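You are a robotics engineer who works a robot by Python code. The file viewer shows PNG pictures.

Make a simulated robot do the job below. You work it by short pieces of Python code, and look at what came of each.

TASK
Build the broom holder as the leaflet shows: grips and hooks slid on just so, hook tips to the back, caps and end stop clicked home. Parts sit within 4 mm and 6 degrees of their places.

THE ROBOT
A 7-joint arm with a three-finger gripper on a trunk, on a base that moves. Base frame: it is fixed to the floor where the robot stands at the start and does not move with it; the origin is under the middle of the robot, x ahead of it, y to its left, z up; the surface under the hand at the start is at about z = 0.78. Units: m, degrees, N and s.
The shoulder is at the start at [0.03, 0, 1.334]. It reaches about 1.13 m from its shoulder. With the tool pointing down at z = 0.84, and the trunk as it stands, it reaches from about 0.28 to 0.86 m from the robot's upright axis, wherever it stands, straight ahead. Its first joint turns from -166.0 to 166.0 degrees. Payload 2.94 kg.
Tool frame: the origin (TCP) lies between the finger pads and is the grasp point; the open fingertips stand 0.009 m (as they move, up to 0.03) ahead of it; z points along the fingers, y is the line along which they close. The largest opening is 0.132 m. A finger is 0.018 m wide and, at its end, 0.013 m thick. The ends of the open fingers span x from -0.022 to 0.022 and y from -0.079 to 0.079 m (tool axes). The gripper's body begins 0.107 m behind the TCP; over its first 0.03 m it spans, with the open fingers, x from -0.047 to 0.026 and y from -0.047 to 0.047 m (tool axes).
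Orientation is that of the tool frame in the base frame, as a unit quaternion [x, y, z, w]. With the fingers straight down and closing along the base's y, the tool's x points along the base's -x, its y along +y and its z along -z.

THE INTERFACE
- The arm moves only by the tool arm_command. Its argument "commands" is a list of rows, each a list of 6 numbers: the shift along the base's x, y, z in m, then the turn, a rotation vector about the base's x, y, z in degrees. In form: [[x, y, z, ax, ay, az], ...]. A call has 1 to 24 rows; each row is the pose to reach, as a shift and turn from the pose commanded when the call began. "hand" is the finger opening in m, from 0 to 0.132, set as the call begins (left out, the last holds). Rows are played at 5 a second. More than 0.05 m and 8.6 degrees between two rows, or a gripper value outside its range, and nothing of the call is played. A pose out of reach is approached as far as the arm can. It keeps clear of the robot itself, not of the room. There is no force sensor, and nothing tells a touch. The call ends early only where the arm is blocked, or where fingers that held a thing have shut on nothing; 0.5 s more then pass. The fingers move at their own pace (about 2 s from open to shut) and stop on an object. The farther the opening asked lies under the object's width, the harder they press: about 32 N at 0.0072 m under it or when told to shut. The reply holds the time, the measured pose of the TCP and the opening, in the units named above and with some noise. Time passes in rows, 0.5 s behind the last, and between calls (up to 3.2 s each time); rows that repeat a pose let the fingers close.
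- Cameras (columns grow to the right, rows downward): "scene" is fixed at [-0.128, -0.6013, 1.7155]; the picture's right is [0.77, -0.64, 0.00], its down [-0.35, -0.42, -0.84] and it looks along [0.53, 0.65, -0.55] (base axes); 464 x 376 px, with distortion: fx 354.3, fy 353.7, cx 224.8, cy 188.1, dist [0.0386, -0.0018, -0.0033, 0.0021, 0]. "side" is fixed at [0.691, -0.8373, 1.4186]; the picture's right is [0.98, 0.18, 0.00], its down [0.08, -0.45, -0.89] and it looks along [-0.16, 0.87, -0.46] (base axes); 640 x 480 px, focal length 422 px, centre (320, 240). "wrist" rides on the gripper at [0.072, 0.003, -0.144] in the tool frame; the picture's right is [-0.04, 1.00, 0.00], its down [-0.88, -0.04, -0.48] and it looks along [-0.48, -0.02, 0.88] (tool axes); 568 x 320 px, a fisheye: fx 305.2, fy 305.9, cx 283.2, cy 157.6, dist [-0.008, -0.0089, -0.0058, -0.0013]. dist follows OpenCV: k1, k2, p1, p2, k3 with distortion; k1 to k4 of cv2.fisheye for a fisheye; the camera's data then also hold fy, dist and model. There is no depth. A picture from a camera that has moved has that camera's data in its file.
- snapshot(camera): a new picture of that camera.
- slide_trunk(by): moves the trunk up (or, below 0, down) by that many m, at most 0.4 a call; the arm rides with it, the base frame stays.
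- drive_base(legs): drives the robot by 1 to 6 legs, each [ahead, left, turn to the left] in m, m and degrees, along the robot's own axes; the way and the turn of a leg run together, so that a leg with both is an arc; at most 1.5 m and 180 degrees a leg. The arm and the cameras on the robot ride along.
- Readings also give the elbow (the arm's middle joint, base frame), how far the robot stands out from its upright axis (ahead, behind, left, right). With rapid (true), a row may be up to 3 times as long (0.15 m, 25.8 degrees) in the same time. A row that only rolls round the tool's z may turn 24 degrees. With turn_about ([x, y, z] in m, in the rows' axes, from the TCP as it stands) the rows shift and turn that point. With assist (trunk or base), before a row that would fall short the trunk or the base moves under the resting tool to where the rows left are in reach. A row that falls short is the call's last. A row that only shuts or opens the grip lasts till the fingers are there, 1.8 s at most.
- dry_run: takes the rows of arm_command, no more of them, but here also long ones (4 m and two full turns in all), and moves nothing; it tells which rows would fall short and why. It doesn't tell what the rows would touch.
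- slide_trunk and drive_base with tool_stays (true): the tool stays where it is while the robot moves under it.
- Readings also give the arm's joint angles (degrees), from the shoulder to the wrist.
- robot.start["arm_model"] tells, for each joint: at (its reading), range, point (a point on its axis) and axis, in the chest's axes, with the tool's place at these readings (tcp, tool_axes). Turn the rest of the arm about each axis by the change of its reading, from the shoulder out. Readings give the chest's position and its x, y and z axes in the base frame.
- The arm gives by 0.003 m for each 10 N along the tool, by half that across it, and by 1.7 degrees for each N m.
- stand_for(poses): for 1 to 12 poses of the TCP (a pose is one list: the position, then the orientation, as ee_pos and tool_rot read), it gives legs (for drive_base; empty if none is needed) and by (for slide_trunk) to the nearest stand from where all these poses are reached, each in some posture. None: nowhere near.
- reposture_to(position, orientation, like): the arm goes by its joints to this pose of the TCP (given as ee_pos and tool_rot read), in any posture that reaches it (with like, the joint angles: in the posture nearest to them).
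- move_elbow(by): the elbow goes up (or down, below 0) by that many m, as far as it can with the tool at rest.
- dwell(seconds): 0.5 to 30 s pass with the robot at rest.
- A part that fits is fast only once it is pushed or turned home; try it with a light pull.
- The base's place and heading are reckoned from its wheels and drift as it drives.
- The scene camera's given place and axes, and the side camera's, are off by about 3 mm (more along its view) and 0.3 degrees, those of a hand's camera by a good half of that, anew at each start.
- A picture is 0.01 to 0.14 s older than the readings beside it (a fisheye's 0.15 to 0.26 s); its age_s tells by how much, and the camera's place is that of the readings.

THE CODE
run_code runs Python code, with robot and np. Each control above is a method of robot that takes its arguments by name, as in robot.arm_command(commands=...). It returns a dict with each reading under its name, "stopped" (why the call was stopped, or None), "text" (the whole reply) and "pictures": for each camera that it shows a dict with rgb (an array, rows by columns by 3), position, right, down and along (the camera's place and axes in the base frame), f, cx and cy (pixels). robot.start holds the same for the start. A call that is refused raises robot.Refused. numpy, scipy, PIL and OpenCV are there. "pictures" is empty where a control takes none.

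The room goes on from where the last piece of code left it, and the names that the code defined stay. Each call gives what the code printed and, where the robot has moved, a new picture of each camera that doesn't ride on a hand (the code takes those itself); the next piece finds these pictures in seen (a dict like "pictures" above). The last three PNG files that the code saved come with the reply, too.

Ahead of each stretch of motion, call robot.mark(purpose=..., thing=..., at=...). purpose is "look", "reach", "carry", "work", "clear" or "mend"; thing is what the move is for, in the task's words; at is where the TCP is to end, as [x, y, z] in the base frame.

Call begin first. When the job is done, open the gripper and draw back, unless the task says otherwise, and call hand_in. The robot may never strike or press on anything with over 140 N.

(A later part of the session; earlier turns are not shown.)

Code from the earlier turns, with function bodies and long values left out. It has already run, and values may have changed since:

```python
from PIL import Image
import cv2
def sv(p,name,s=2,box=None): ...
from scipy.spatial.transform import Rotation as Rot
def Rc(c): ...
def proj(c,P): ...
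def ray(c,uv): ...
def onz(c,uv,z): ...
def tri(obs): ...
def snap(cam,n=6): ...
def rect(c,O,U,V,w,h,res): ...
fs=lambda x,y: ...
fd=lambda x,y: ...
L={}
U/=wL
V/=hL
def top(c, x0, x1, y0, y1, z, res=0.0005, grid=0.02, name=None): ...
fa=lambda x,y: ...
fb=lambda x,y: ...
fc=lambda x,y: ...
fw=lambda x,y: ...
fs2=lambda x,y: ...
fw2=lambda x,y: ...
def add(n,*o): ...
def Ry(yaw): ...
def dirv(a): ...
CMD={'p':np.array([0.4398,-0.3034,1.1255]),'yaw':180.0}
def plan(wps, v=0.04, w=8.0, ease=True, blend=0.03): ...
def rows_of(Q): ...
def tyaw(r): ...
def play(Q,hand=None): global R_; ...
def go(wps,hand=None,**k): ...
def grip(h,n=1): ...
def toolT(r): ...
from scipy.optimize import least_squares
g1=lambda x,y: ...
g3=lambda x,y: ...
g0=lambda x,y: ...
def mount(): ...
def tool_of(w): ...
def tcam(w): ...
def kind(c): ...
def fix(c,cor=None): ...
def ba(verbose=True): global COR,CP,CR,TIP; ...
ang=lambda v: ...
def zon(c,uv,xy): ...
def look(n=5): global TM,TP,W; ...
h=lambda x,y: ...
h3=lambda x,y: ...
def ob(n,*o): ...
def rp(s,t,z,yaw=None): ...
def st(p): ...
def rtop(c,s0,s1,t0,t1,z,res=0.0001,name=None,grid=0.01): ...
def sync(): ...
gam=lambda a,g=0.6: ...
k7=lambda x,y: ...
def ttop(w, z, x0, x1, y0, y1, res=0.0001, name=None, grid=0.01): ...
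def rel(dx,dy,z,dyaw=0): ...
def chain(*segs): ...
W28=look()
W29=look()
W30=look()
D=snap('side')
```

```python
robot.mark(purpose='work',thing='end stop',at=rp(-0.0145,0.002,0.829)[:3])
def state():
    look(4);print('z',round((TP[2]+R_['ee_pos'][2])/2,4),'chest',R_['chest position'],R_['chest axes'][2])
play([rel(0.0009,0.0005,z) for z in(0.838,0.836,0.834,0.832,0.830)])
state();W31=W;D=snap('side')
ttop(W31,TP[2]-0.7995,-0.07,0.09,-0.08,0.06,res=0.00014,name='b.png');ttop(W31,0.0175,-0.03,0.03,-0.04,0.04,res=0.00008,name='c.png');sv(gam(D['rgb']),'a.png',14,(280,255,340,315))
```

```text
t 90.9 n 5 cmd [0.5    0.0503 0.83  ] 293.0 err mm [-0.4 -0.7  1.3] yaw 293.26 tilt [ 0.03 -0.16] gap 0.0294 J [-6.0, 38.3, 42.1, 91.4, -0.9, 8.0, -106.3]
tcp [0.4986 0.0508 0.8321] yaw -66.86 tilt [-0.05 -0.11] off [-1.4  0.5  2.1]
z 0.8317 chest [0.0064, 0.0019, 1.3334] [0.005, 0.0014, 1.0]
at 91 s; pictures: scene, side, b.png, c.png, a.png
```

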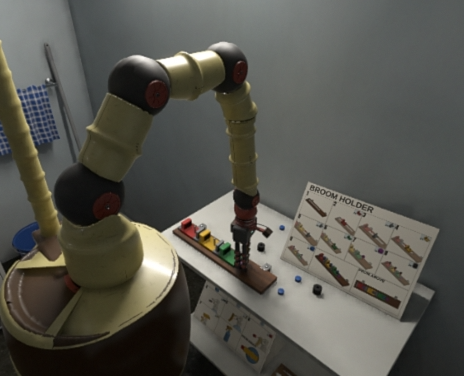

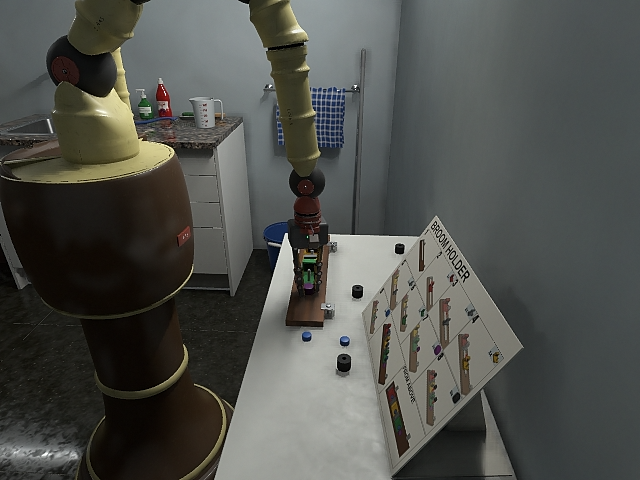

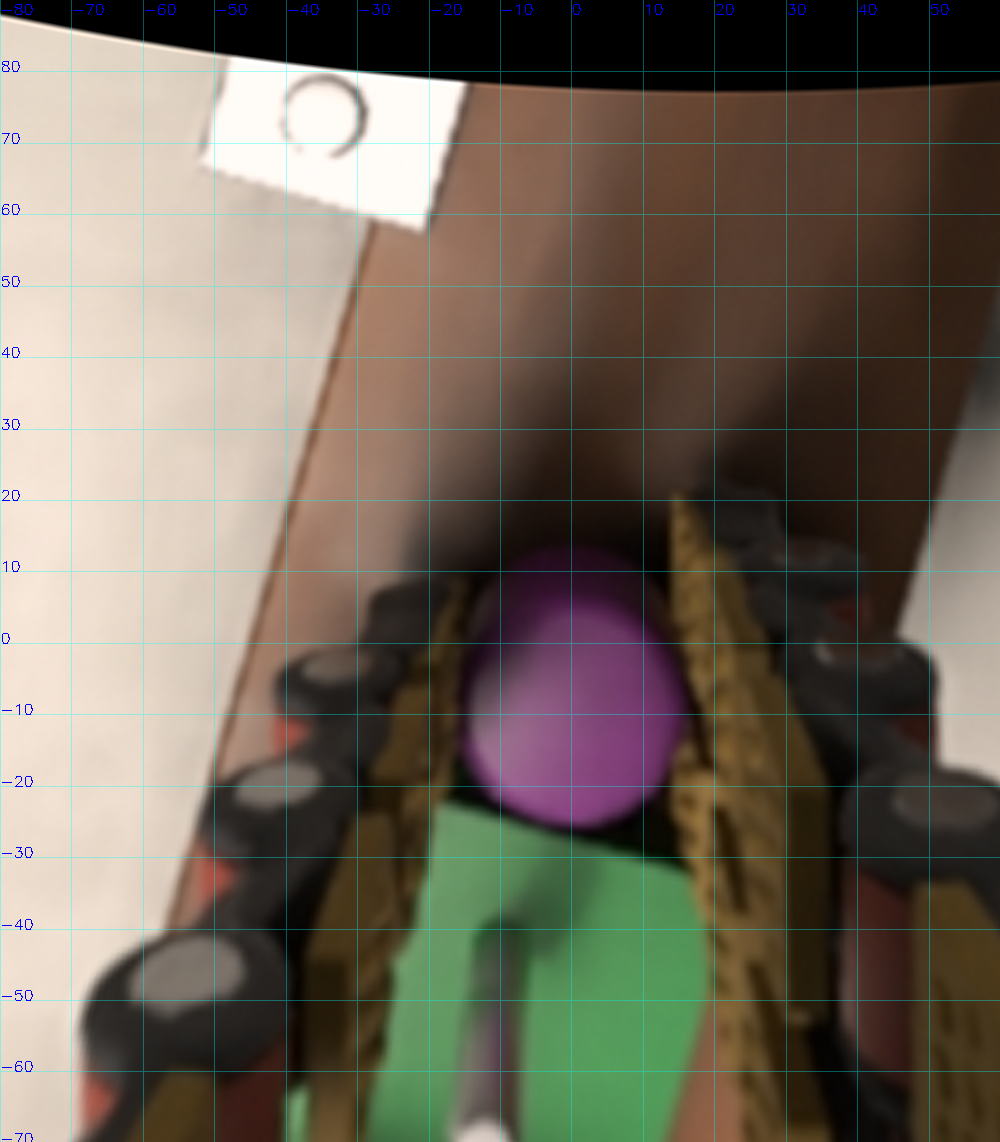

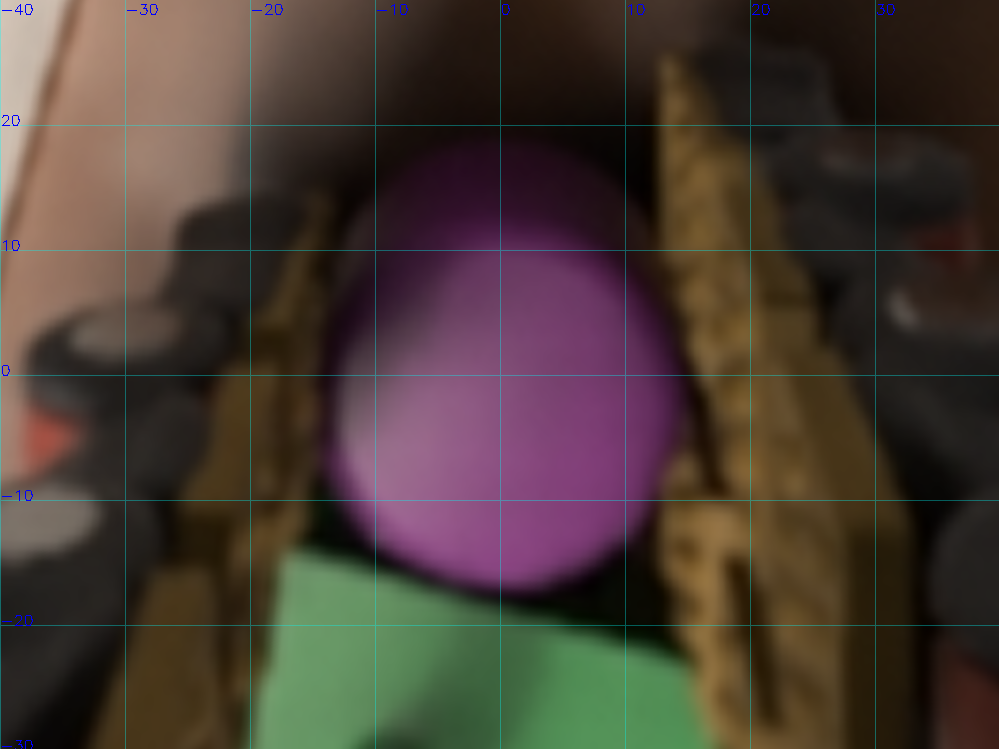

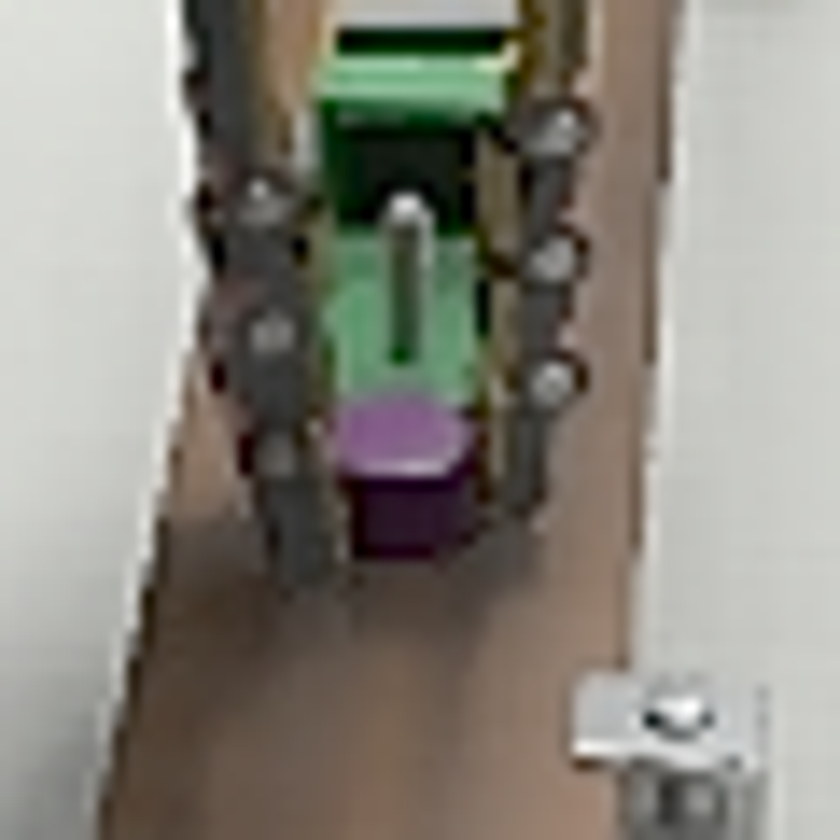

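```python
def motion(Wa,Wb,zp=0.805):
    ga,gb=[cv2.cvtColor(w['rgb'],cv2.COLOR_RGB2GRAY).astype(np.float32) for w in(Wa,Wb)]
    gb*=ga.mean()/gb.mean();ga,gb=[np.clip(g,0,255).astype(np.uint8) for g in(ga,gb)]
    m=np.full(ga.shape,255,np.uint8)
    cv2.fillPoly(m,[np.array([[235,108],[300,85],[345,85],[400,150],[450,260],[520,280],[520,320],[70,320],[150,290],[190,180]])],0)
    m[:8]=0;m[:,:8]=0;m[:,-8:]=0
    p=cv2.goodFeaturesToTrack(ga,150,0.01,6,mask=m);c=fix(Wa)
    q,ok,_=cv2.calcOpticalFlowPyrLK(ga,gb,p,None,winSize=(13,13),maxLevel=2,criteria=(3,50,0.001))
    P=[];U=[]
    for a,b,o in zip(p[:,0],q[:,0],ok[:,0]):
        if not o or ray(c,a)[2]>-0.25:continue
        X=onz(c,a,zp);s=st(X)
        if -0.046<s[1]<0.36 and -0.5<s[0]<0.35: P.append(X);U.append(b)
    P=np.array(P);U=np.array(U);tp,M=tool_of(Wa);tip=tp+M[:,2]*0.028
    def res(x):
        Y=Rot.from_rotvec(-x[3:]).apply(P-tip-x[:3])+tip
        return np.r_[((proj(c,Y)-U)/0.15).ravel(),x[3:]/np.radians(.3)]
    s=least_squares(res,np.zeros(6),loss='cauchy',x_scale=1e-3)
    print('hand moved mm',(s.x[:3]*1e3).round(2),'deg',np.degrees(s.x[3:]).round(2),'n',len(P),'med px',np.median(np.abs(s.fun))*.15)
    return s.x
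play([rel(0,0,z) for z in(0.827,0.824,0.821,0.820)])
state();W32=W;motion(W31,W32);motion(W30,W31);D=snap('side')
ttop(W32,0.0175,-0.03,0.03,-0.04,0.04,res=0.00008,name='c.png');sv(gam(D['rgb']),'a.png',14,(280,255,340,315))
```

```text
t 91.9 n 4 cmd [0.5    0.0503 0.82  ] 293.0 err mm [-0.1 -0.5 10.1] yaw 293.26 tilt [ 0. -0.] gap 0.0294 J [-5.9, 38.9, 41.9, 90.8, 0.2, 8.3, -107.6]
tcp [0.4986 0.0516 0.8296] yaw -66.8 tilt [-0.04 -0.09] off [-1.5  1.3  9.6]
z 0.8299 chest [0.0033, 0.0012, 1.333] [0.002, 0.0012, 1.0]
hand moved mm [ 0.03  0.27 -1.07] deg [0.31 0.3  0.05] n 56 med px 0.12332759518093894
hand moved mm [ 0.31 -1.29 -8.38] deg [0.3  0.6  0.01] n 61 med px 0.3217196727737246
at 92 s; pictures: scene, side, c.png, a.png
```

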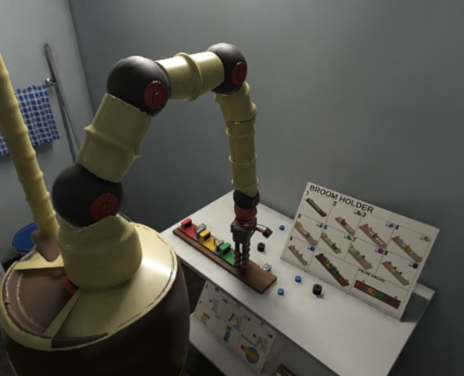

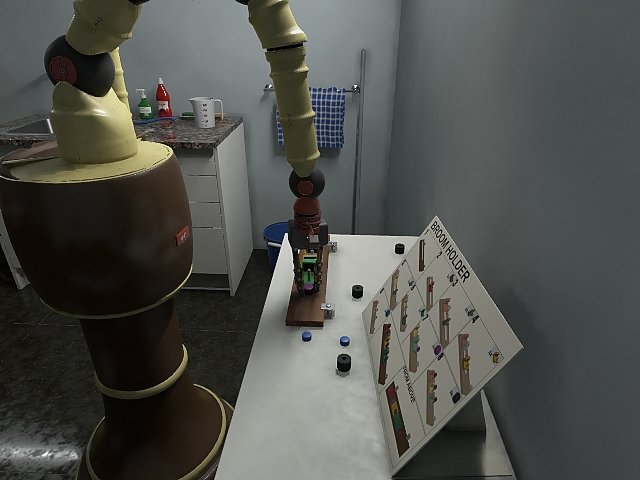

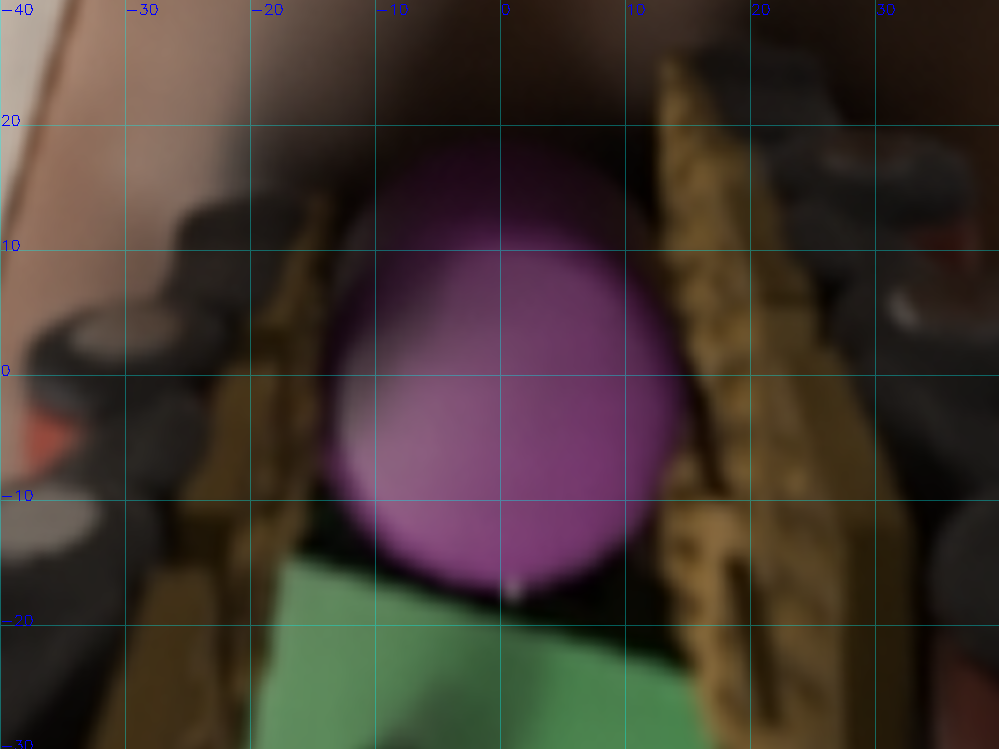

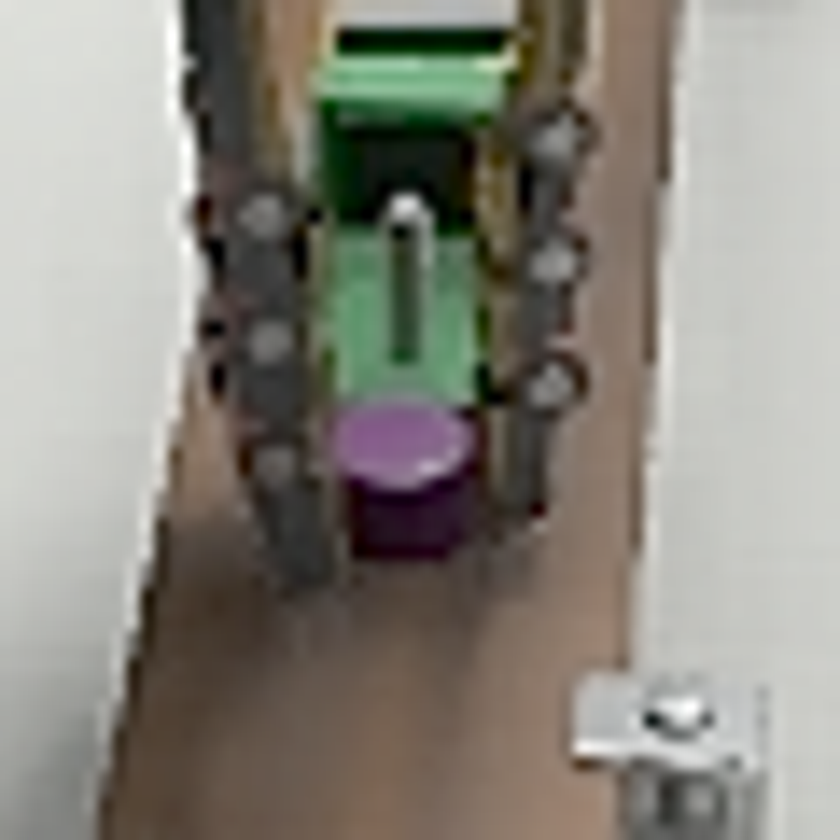

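```python
play([rel(0,0,z) for z in(0.826,0.8295,0.831)])
state();W33=W;motion(W32,W33);motion(W31,W33)
ttop(W33,0.0175,-0.03,0.03,-0.04,0.04,res=0.00008,name='c.png')
```

```text
t 92.6 n 3 cmd [0.5    0.0503 0.831 ] 293.0 err mm [-0.2 -0.5 -0.9] yaw 293.26 tilt [ 0.03 -0.16] gap 0.0294 J [-6.0, 38.4, 42.2, 91.3, 0.0, 7.8, -107.4]
tcp [0.4984 0.0516 0.8297] yaw -66.8 tilt [-0.01 -0.1 ] off [-1.6  1.2 -1.3]
z 0.8299 chest [0.0074, 0.0021, 1.334] [0.0051, 0.0013, 1.0]
hand moved mm [-0.04  0.02  0.29] deg [0.07 0.28 0.01] n 60 med px 0.07051696142025321
hand moved mm [ 0.03  0.27 -1.06] deg [0.34 0.43 0.06] n 56 med px 0.12410235435473282
at 93 s; pictures: scene, side, c.png
```

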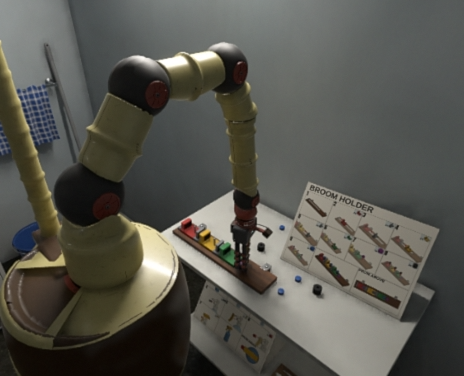

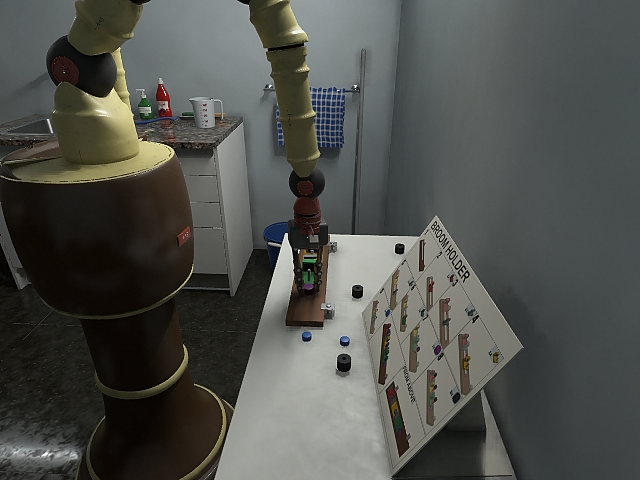

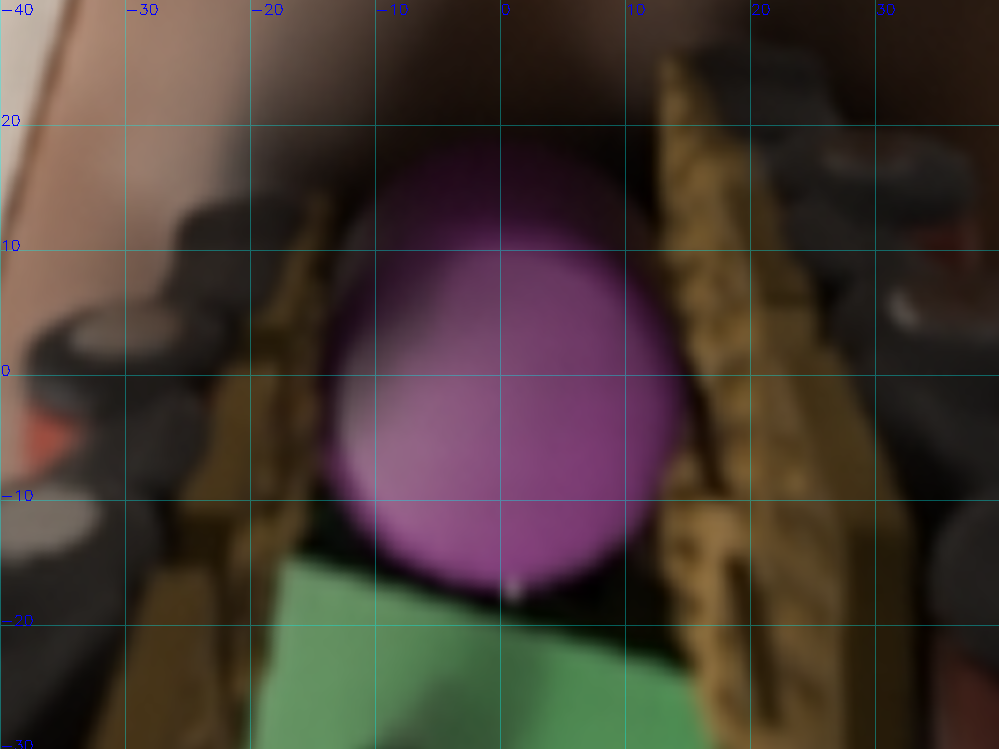

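```python
play([rel(0,0,z) for z in(0.8325,0.8335)])
state();W34=W;motion(W32,W34)
ttop(W34,0.0175,-0.03,0.03,-0.04,0.04,res=0.00008,name='c.png')
```

```text
t 93.3 n 2 cmd [0.5    0.0503 0.8335] 293.0 err mm [-2.3 -2.   2. ] yaw 293.26 tilt [ 0.1  -0.06] gap 0.0294 J [-6.0, 37.6, 42.2, 91.9, -0.9, 7.8, -106.3]
tcp [0.4979 0.0501 0.836 ] yaw -66.87 tilt [ 0.16 -0.17] off [-2.2 -0.2  2.5]
z 0.8358 chest [0.0069, 0.0021, 1.3344] [0.0048, 0.0013, 1.0]
hand moved mm [-0.01  0.01  0.01] deg [-0.13 -0.33 -0.04] n 60 med px 0.06344781497895724
at 93 s; pictures: scene, side, c.png
```

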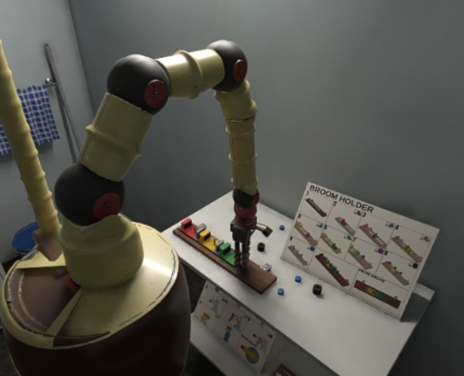

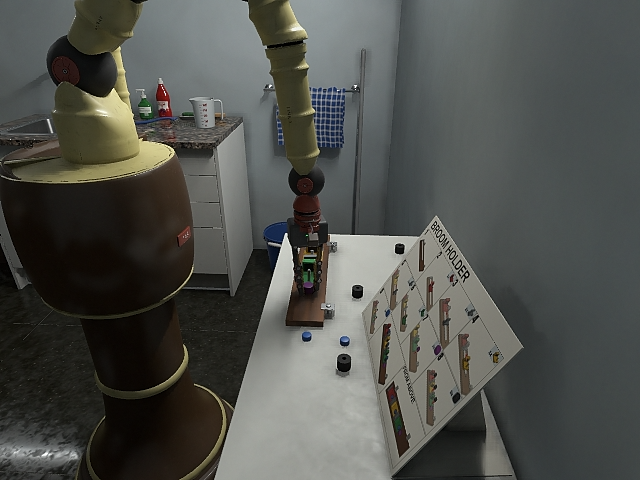

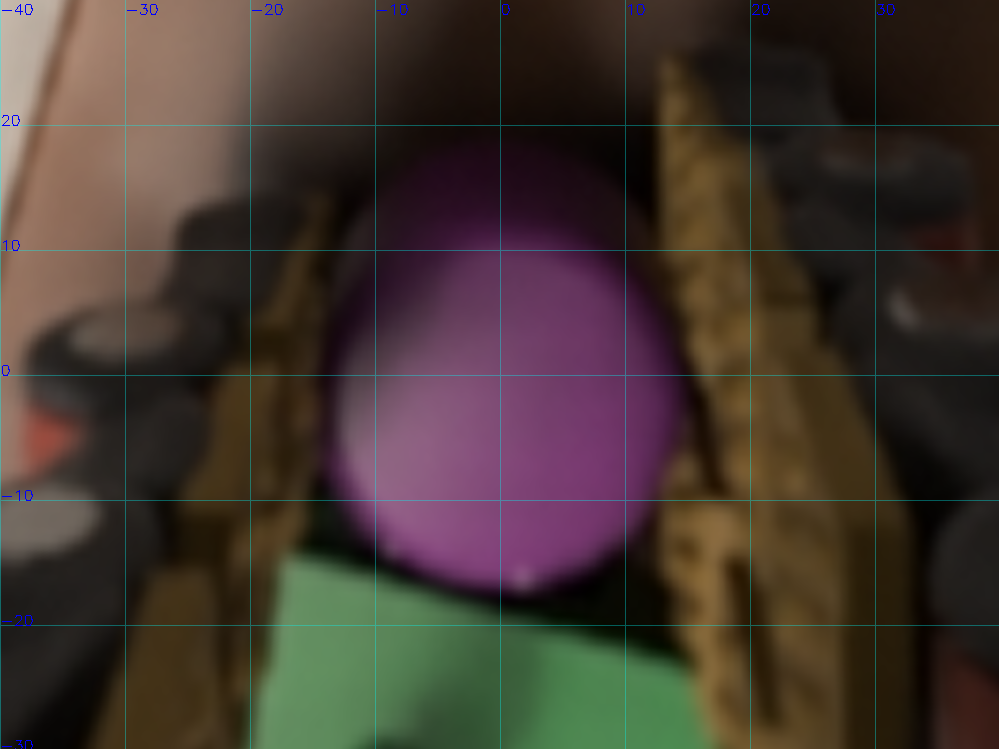

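```python
Wx=snap('wrist');print(tool_of(Wx)[0]);motion(W32,Wx);D=snap('side')
ttop(Wx,0.0175,-0.03,0.03,-0.04,0.04,res=0.00008,name='c.png');sv(gam(D['rgb']),'a.png',14,(280,255,340,315))
```

```text
[0.49786951 0.05013482 0.83604903]
hand moved mm [-0.01  0.02  0.02] deg [-0.13 -0.32 -0.04] n 60 med px 0.0628439998680566
at 93 s; pictures: c.png, a.png
```

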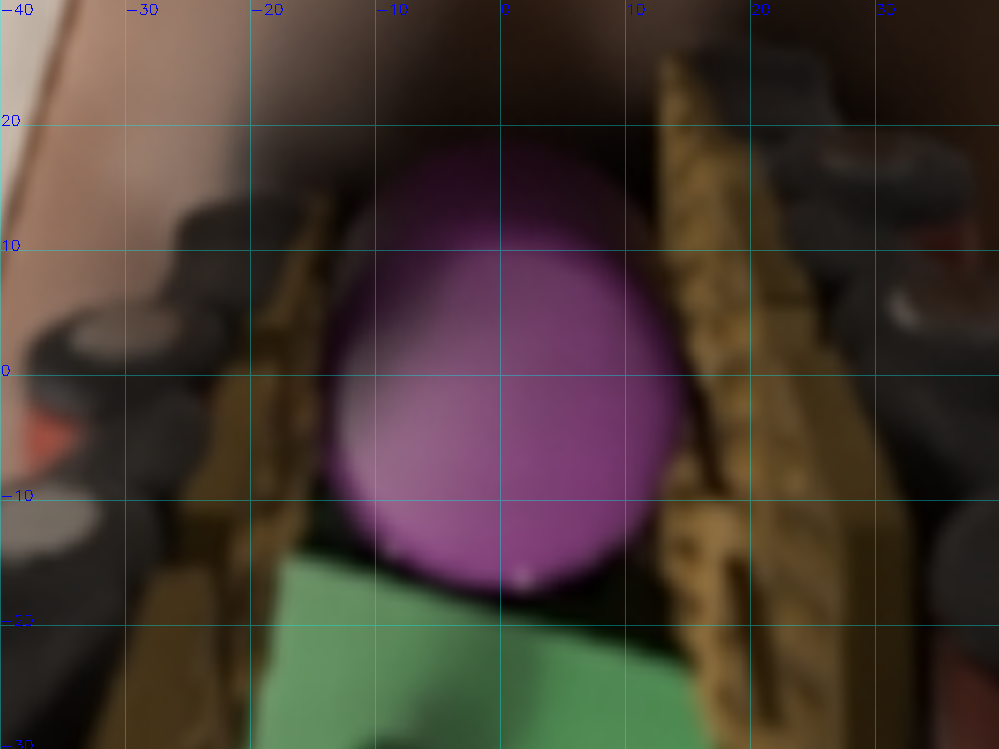

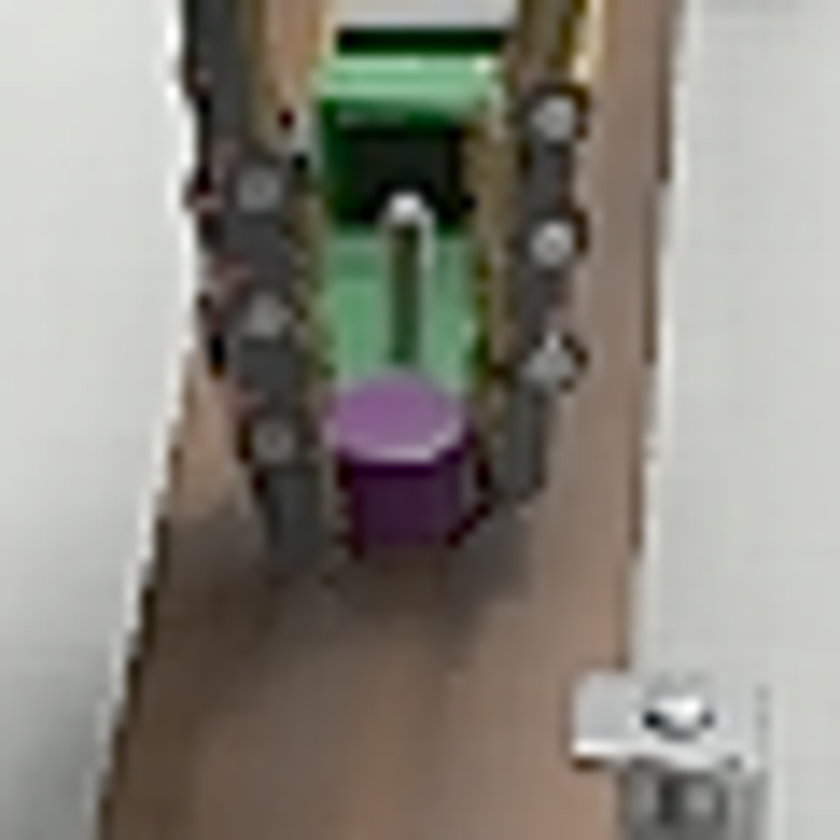

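```python
robot.mark(purpose='mend',thing='end stop',at=rp(-0.0145,0.002,0.829)[:3])
b=CMD['p']+np.array([0.0003,0.0005,0]);y=CMD['yaw']
play([[b[0],b[1],z,y] for z in(0.838,0.843,0.844,0.840,0.837,0.834,0.832,0.8305,0.830)])
state();W35=W;motion(W32,W35)
if (TP[2]+R_['ee_pos'][2])/2<0.834:
    robot.mark(purpose='work',thing='end stop',at=rp(-0.0145,0.002,0.829)[:3])
    play([[b[0],b[1],z,y] for z in(0.826,0.822,0.819,0.818)])
    state();W36=W;motion(W32,W36)
D=snap('side')
ttop(W,0.0175,-0.03,0.03,-0.04,0.04,res=0.00008,name='c.png');sv(gam(D['rgb']),'a.png',14,(280,255,340,315))
```

```text
t 95.6 n 9 cmd [0.5003 0.0508 0.83  ] 293.0 err mm [-0.9 -2.2  1.3] yaw 293.41 tilt [ 0. -0.] gap 0.0294 J [-5.9, 39.2, 40.4, 92.6, -0.4, 7.4, -106.9]
tcp [0.4977 0.0511 0.8324] yaw -66.85 tilt [0.01 0.  ] off [-2.7  0.2  2.4]
z 0.8319 chest [0.007, 0.0022, 1.3343] [0.0049, 0.0015, 1.0]
hand moved mm [-0.13 -0.17  0.71] deg [-0.1  -0.01 -0.03] n 60 med px 0.08541459474795943
t 96.7 n 4 cmd [0.5003 0.0508 0.818 ] 293.0 err mm [-0.8 -2.1 11.6] yaw 293.26 tilt [-0.06 -0.1 ] gap 0.0294 J [-5.9, 40.2, 40.1, 91.7, 0.3, 8.0, -107.6]
tcp [0.4987 0.0502 0.8298] yaw -66.75 tilt [-0.16 -0.11] off [-1.6 -0.6 11.8]
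z 0.8297 chest [0.0025, 0.0023, 1.3335] [0.0017, 0.0009, 1.0]
hand moved mm [-0.    0.06  0.03] deg [ 0.19  0.46 -0.02] n 59 med px 0.09009974348519734
at 97 s; pictures: scene, side, c.png, a.png
```

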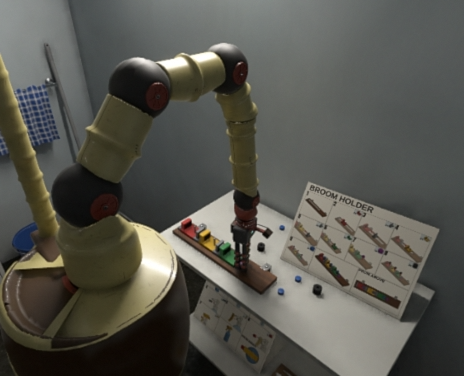

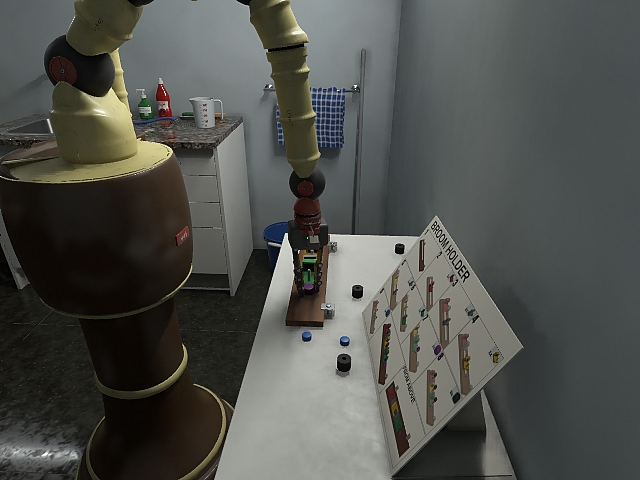

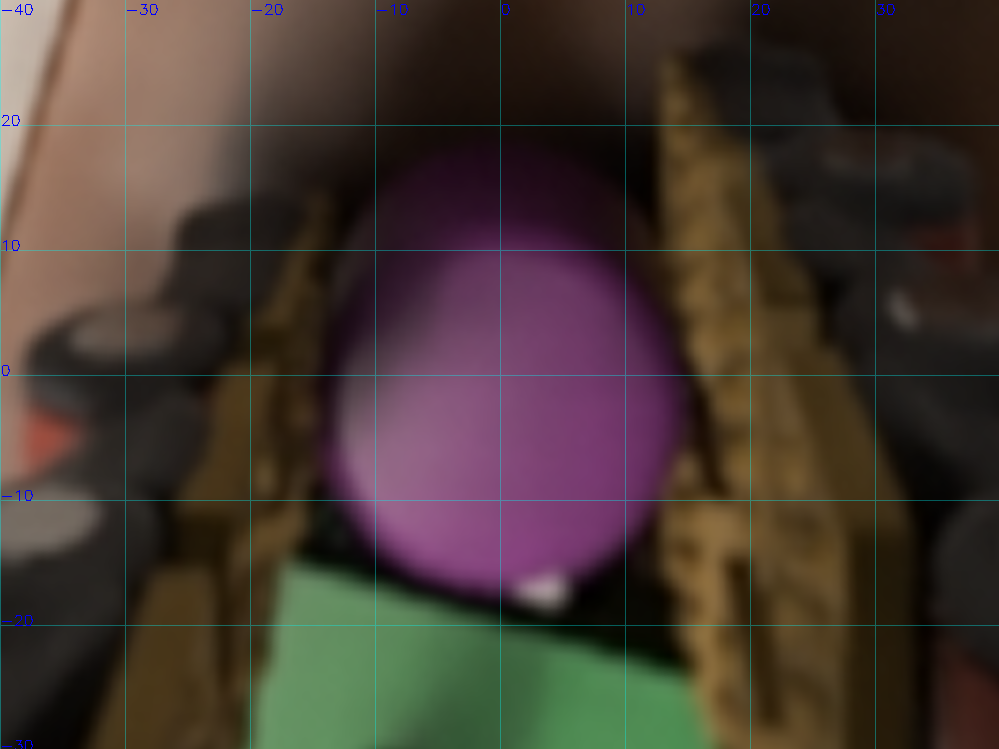

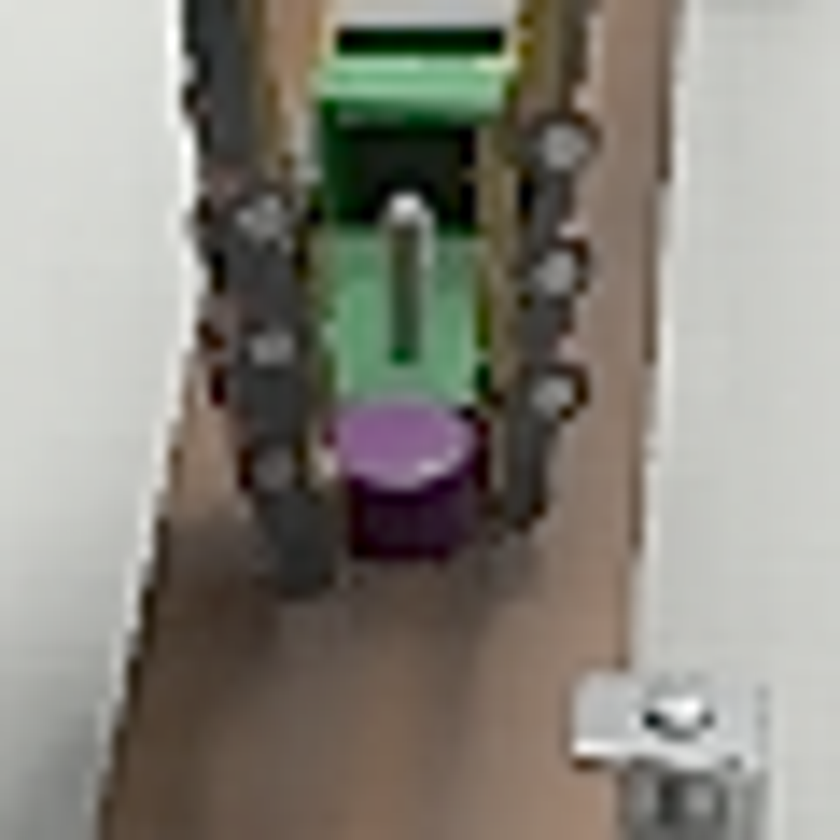

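```python
play([rel(0,0,z) for z in(0.825,0.8295,0.8308,0.831)])
state();W37=W;motion(W36,W37);motion(W35,W37)
```

```text
t 97.5 n 4 cmd [0.5003 0.0508 0.831 ] 293.0 err mm [-0.9 -2.1 -1.5] yaw 293.26 tilt [ 0.03 -0.16] gap 0.0294 J [-6.0, 39.4, 40.6, 92.5, -0.7, 7.1, -106.5]
tcp [0.4982 0.0499 0.8289] yaw -66.83 tilt [ 0.08 -0.19] off [-2.1 -1.  -2.1]
z 0.8292 chest [0.0081, 0.0017, 1.3333] [0.0059, 0.0011, 1.0]
hand moved mm [-0.01  0.05  0.22] deg [ 0.13  0.46 -0.02] n 53 med px 0.10898365809816823
hand moved mm [ 0.11  0.19 -0.1 ] deg [0.49 1.07 0.01] n 57 med px 0.13448044705968698
at 98 s; pictures: scene, side
```

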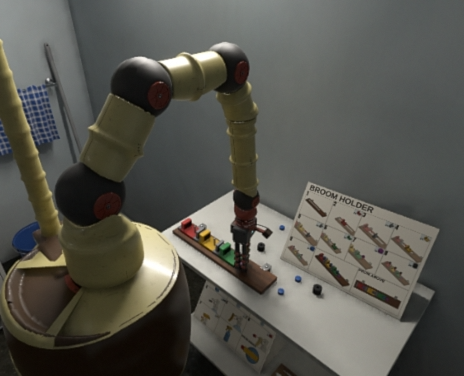

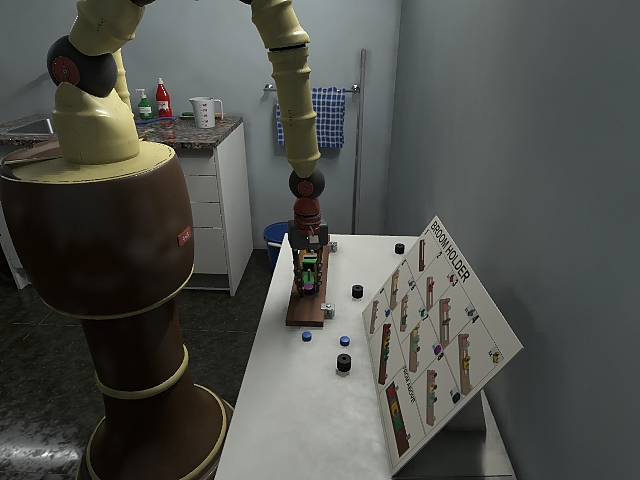

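```python
def soft(Q,f=0.1):
    Q=np.array(Q);return np.vstack([Q[:-1],Q[-1]+(Q[-2]-Q[-1])*f,Q[-1]])
robot.mark(purpose='clear',thing='end stop',at=rel(0,0,0.89)[:3])
play([rel(0,0,0.8275)],hand=0.039)
rp1=L['rol1']
robot.mark(purpose='reach',thing='first roller',at=[rp1[0],rp1[1],0.818])
play(soft(plan([rel(0,0,0.885),[rp1[0]+0.0015,rp1[1],0.885,265],[rp1[0]+0.0015,rp1[1],0.845,265]],v=0.04,blend=0.02)))
state();W38=W;D=snap('side')
sv(W38,'a.png',2);ttop(W38,TP[2]-0.803,-0.03,0.03,-0.04,0.04,name='b.png');sv(gam(D['rgb']),'c.png',10,(280,220,350,315))
```

```text
t 98.4 n 1 cmd [0.5003 0.0508 0.8275] 293.0 err mm [-2.  -0.6  2. ] yaw 293.41 tilt [ 0.1  -0.06] gap 0.0392 J [-6.0, 39.6, 40.5, 92.2, -1.1, 7.3, -106.1]
t 101.9 n 12 cmd [ 0.6225 -0.1778  0.845 ] 265.0 err mm [-0.6 -0.5  2.9] yaw 265.06 tilt [0. 0.] gap 0.0392 J [17.0, 49.8, 30.3, 74.6, 0.2, 25.0, -102.2]
tcp [ 0.622  -0.1776  0.8476] yaw -95.03 tilt [-0.18  0.09] off [-0.5  0.3  2.6]
z 0.8478 chest [0.0069, -0.0015, 1.3328] [0.0059, -0.0007, 1.0]
at 102 s; pictures: scene, side, a.png, b.png, c.png
```

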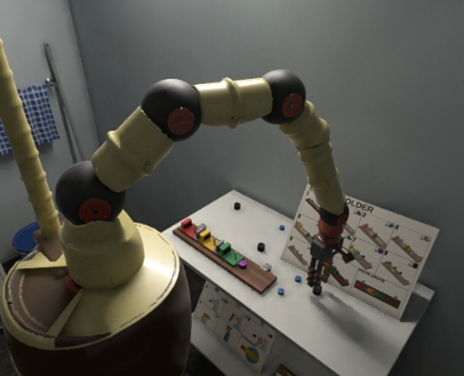

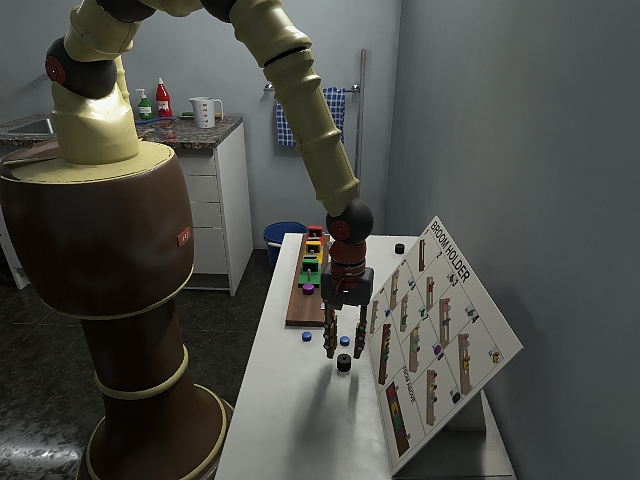

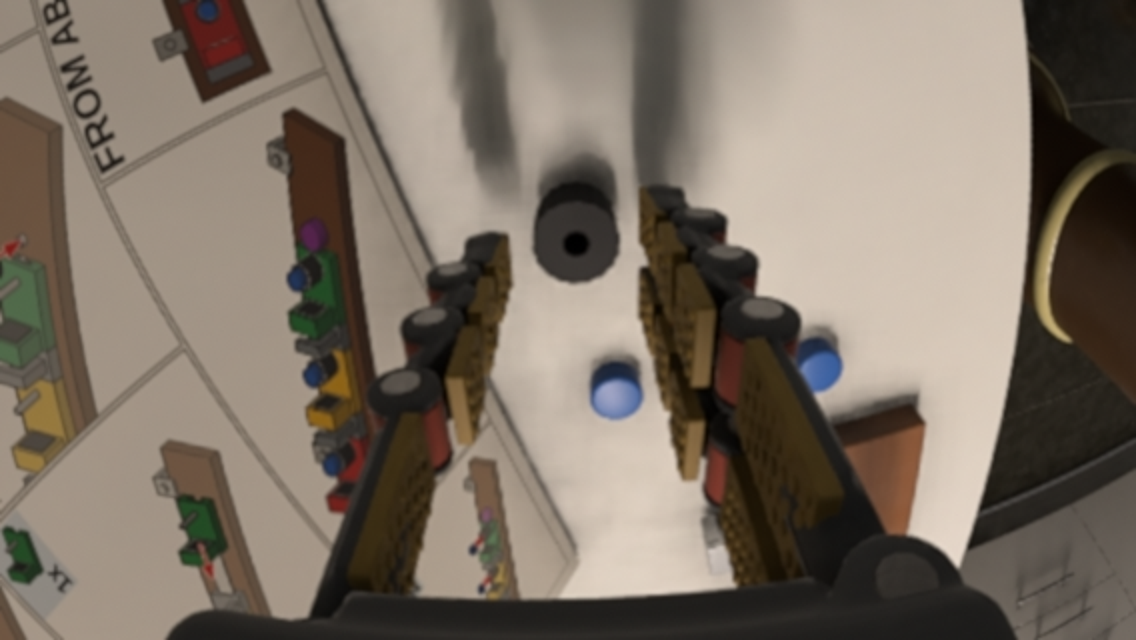

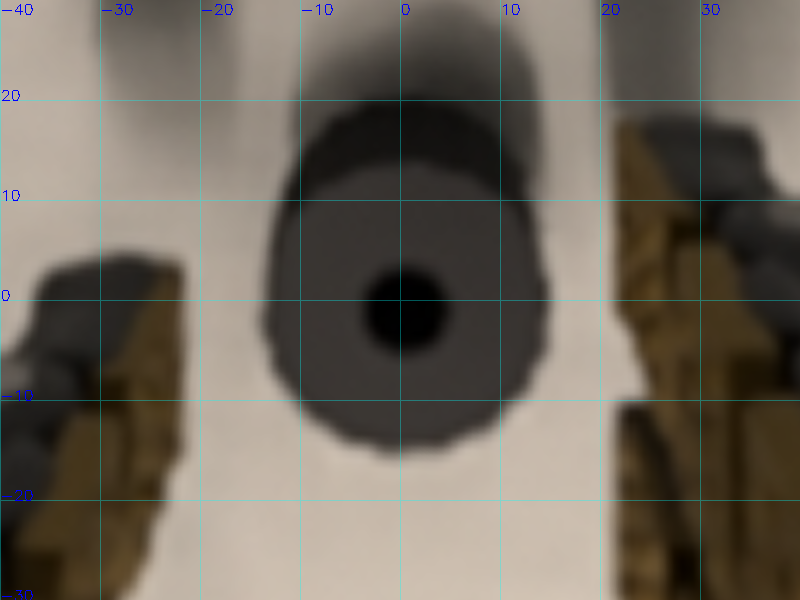

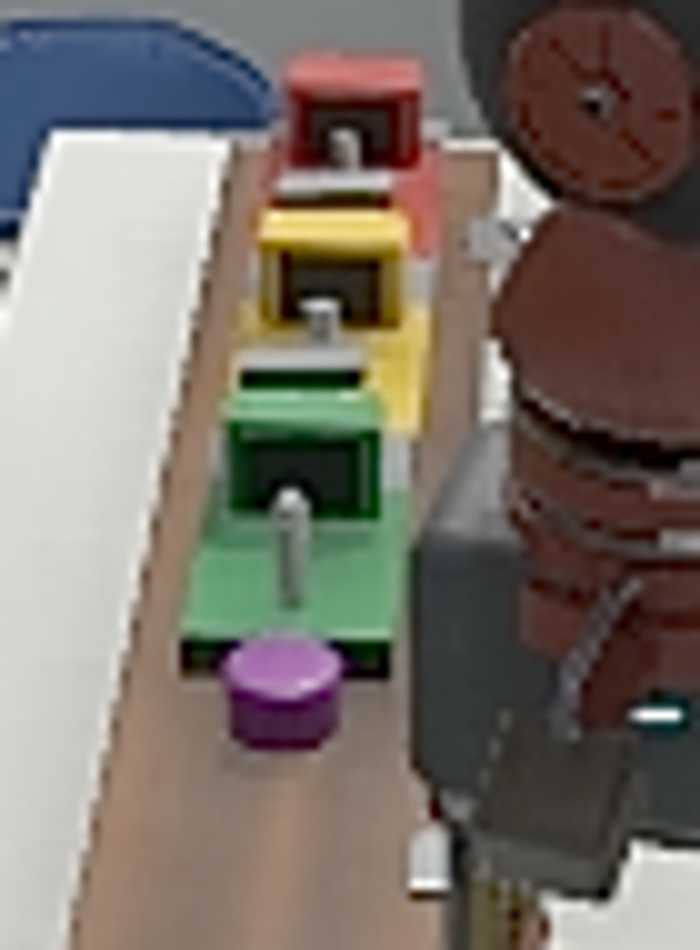

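```python
go([rel(-0.0006,0.0004,0.816)],v=0.02)
grip(0.018,1)
state();W39=W;ZG=(TP[2]+R_['ee_pos'][2])/2
ttop(W39,ZG-0.803,-0.03,0.03,-0.04,0.04,name='b.png')
Image.fromarray(rect(fix(W38),L['TL']+V*0.11+U*0.08,U,V,0.27,0.19,0.0002)).save('a.png')
```

```text
t 103.2 n 4 cmd [ 0.6221 -0.1772  0.816 ] 265.0 err mm [-2.6 -2.1  2. ] yaw 265.06 tilt [0. 0.] gap 0.0392 J [16.9, 53.1, 30.7, 72.4, 0.2, 23.6, -102.3]
t 104.2 n 1 cmd [ 0.6221 -0.1772  0.816 ] 265.0 err mm [-2.3 -2.   2.3] yaw 265.06 tilt [-0.08  0.08] gap 0.0275 J [16.9, 53.2, 30.6, 72.3, 0.3, 23.7, -102.3]
tcp [ 0.6196 -0.1773  0.8177] yaw -94.87 tilt [-0.19  0.12] off [-2.6 -0.1  1.7]
z 0.818 chest [0.007, -0.0015, 1.3328] [0.0059, -0.0007, 1.0]
at 104 s; pictures: scene, side, b.png, a.png
```

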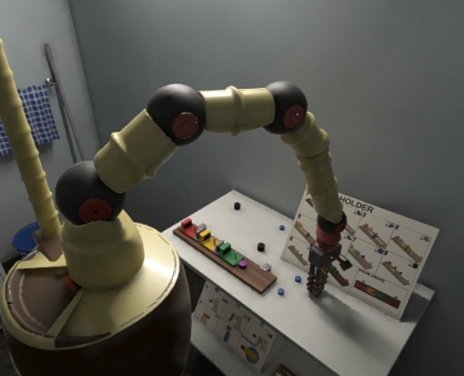

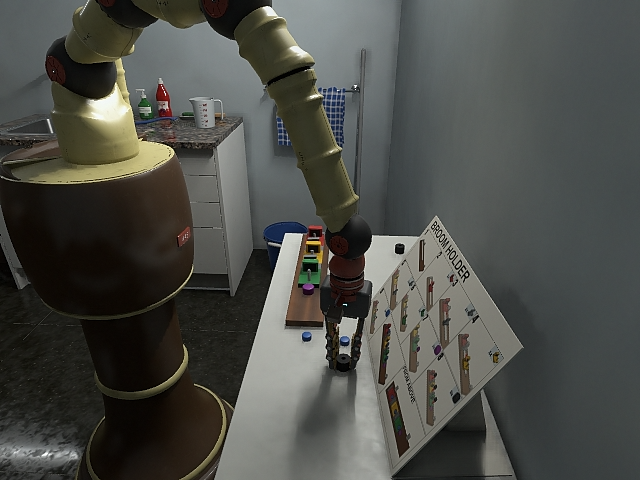

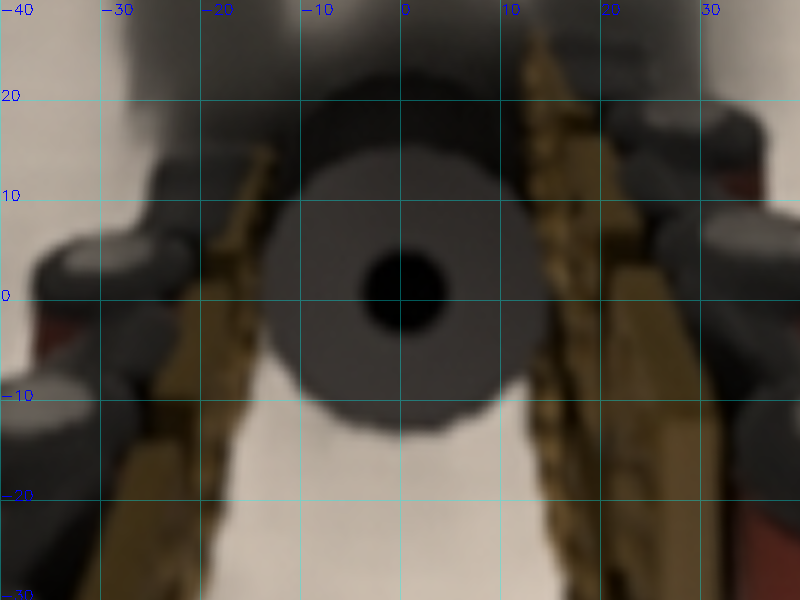

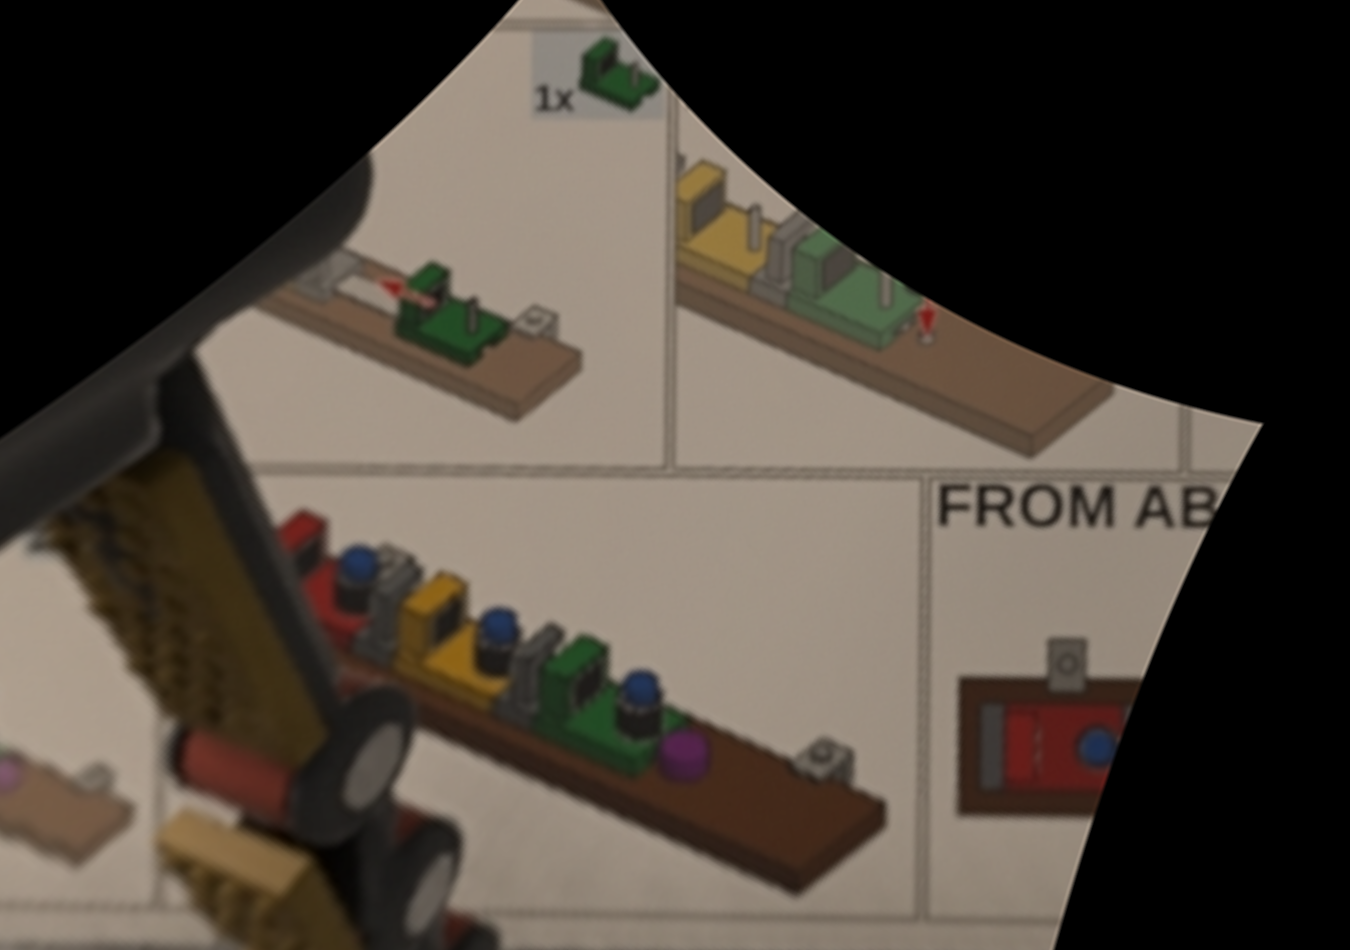

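```python
robot.mark(purpose='carry',thing='first roller',at=rp(0.0206,0.003,0.85)[:3])
play(soft(chain(([rel(0,0,0.895),rp(0.0206,0.003,0.925,265),rp(0.0206,0.003,0.885,265)],dict(v=0.036,blend=0.025)))))
state();W40=W
def zt(): return (TP[2]+R_['ee_pos'][2])/2
def gtop(w,z,rot,name=None,x0=-0.03,x1=0.04,y0=-0.045,y1=0.045,res=0.00008,g=0.8):
    # like ttop, but axes turned by rot so that they follow the rail
    a=np.radians(rot);ex=np.array([np.cos(a),np.sin(a),0]);ey=np.array([-np.sin(a),np.cos(a),0])
    c=fix(tcam(w));im=gam(rect(c,ex*x1+ey*y0+[0,0,z],ey,-ex,y1-y0,x1-x0,res),g).copy();ov=im.copy();grid=0.01
    for s in np.arange(np.ceil(x0/grid)*grid,x1,grid):
        r=int(round((x1-s)/res));cv2.line(ov,(0,r),(im.shape[1],r),(0,255,255),1)
        for a in(im,ov):cv2.putText(a,'%d'%round(s*1e3),(0,r),0,0.5,(0,0,255))
    for t in np.arange(np.ceil(y0/grid)*grid,y1,grid):
        r=int(round((t-y0)/res));cv2.line(ov,(r,0),(r,im.shape[0]),(0,255,255),1)
        for a in(im,ov):cv2.putText(a,'%d'%round(t*1e3),(r,14),0,0.5,(0,0,255))
    im=(0.7*im+0.3*ov).astype(np.uint8)
    if name: Image.fromarray(im).save(name)
    return im
gtop(W40,zt()-0.810,-12.2,'a.png');gtop(W40,0.015,-12.2,'b.png')
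```

```text
t 108.2 n 15 cmd [0.4953 0.0878 0.885 ] 265.0 err mm [-2.3 -0.6  2.5] yaw 265.06 tilt [0. 0.] gap 0.0275 J [-10.6, 31.4, 40.7, 96.2, 0.5, 11.6, -75.0]
tcp [0.4933 0.0887 0.887 ] yaw -94.95 tilt [-0.18  0.04] off [-2.   0.9  2. ]
z 0.8873 chest [0.0062, 0.0022, 1.3332] [0.0048, 0.0018, 1.0]
at 108 s; pictures: scene, side, a.png, b.png
```

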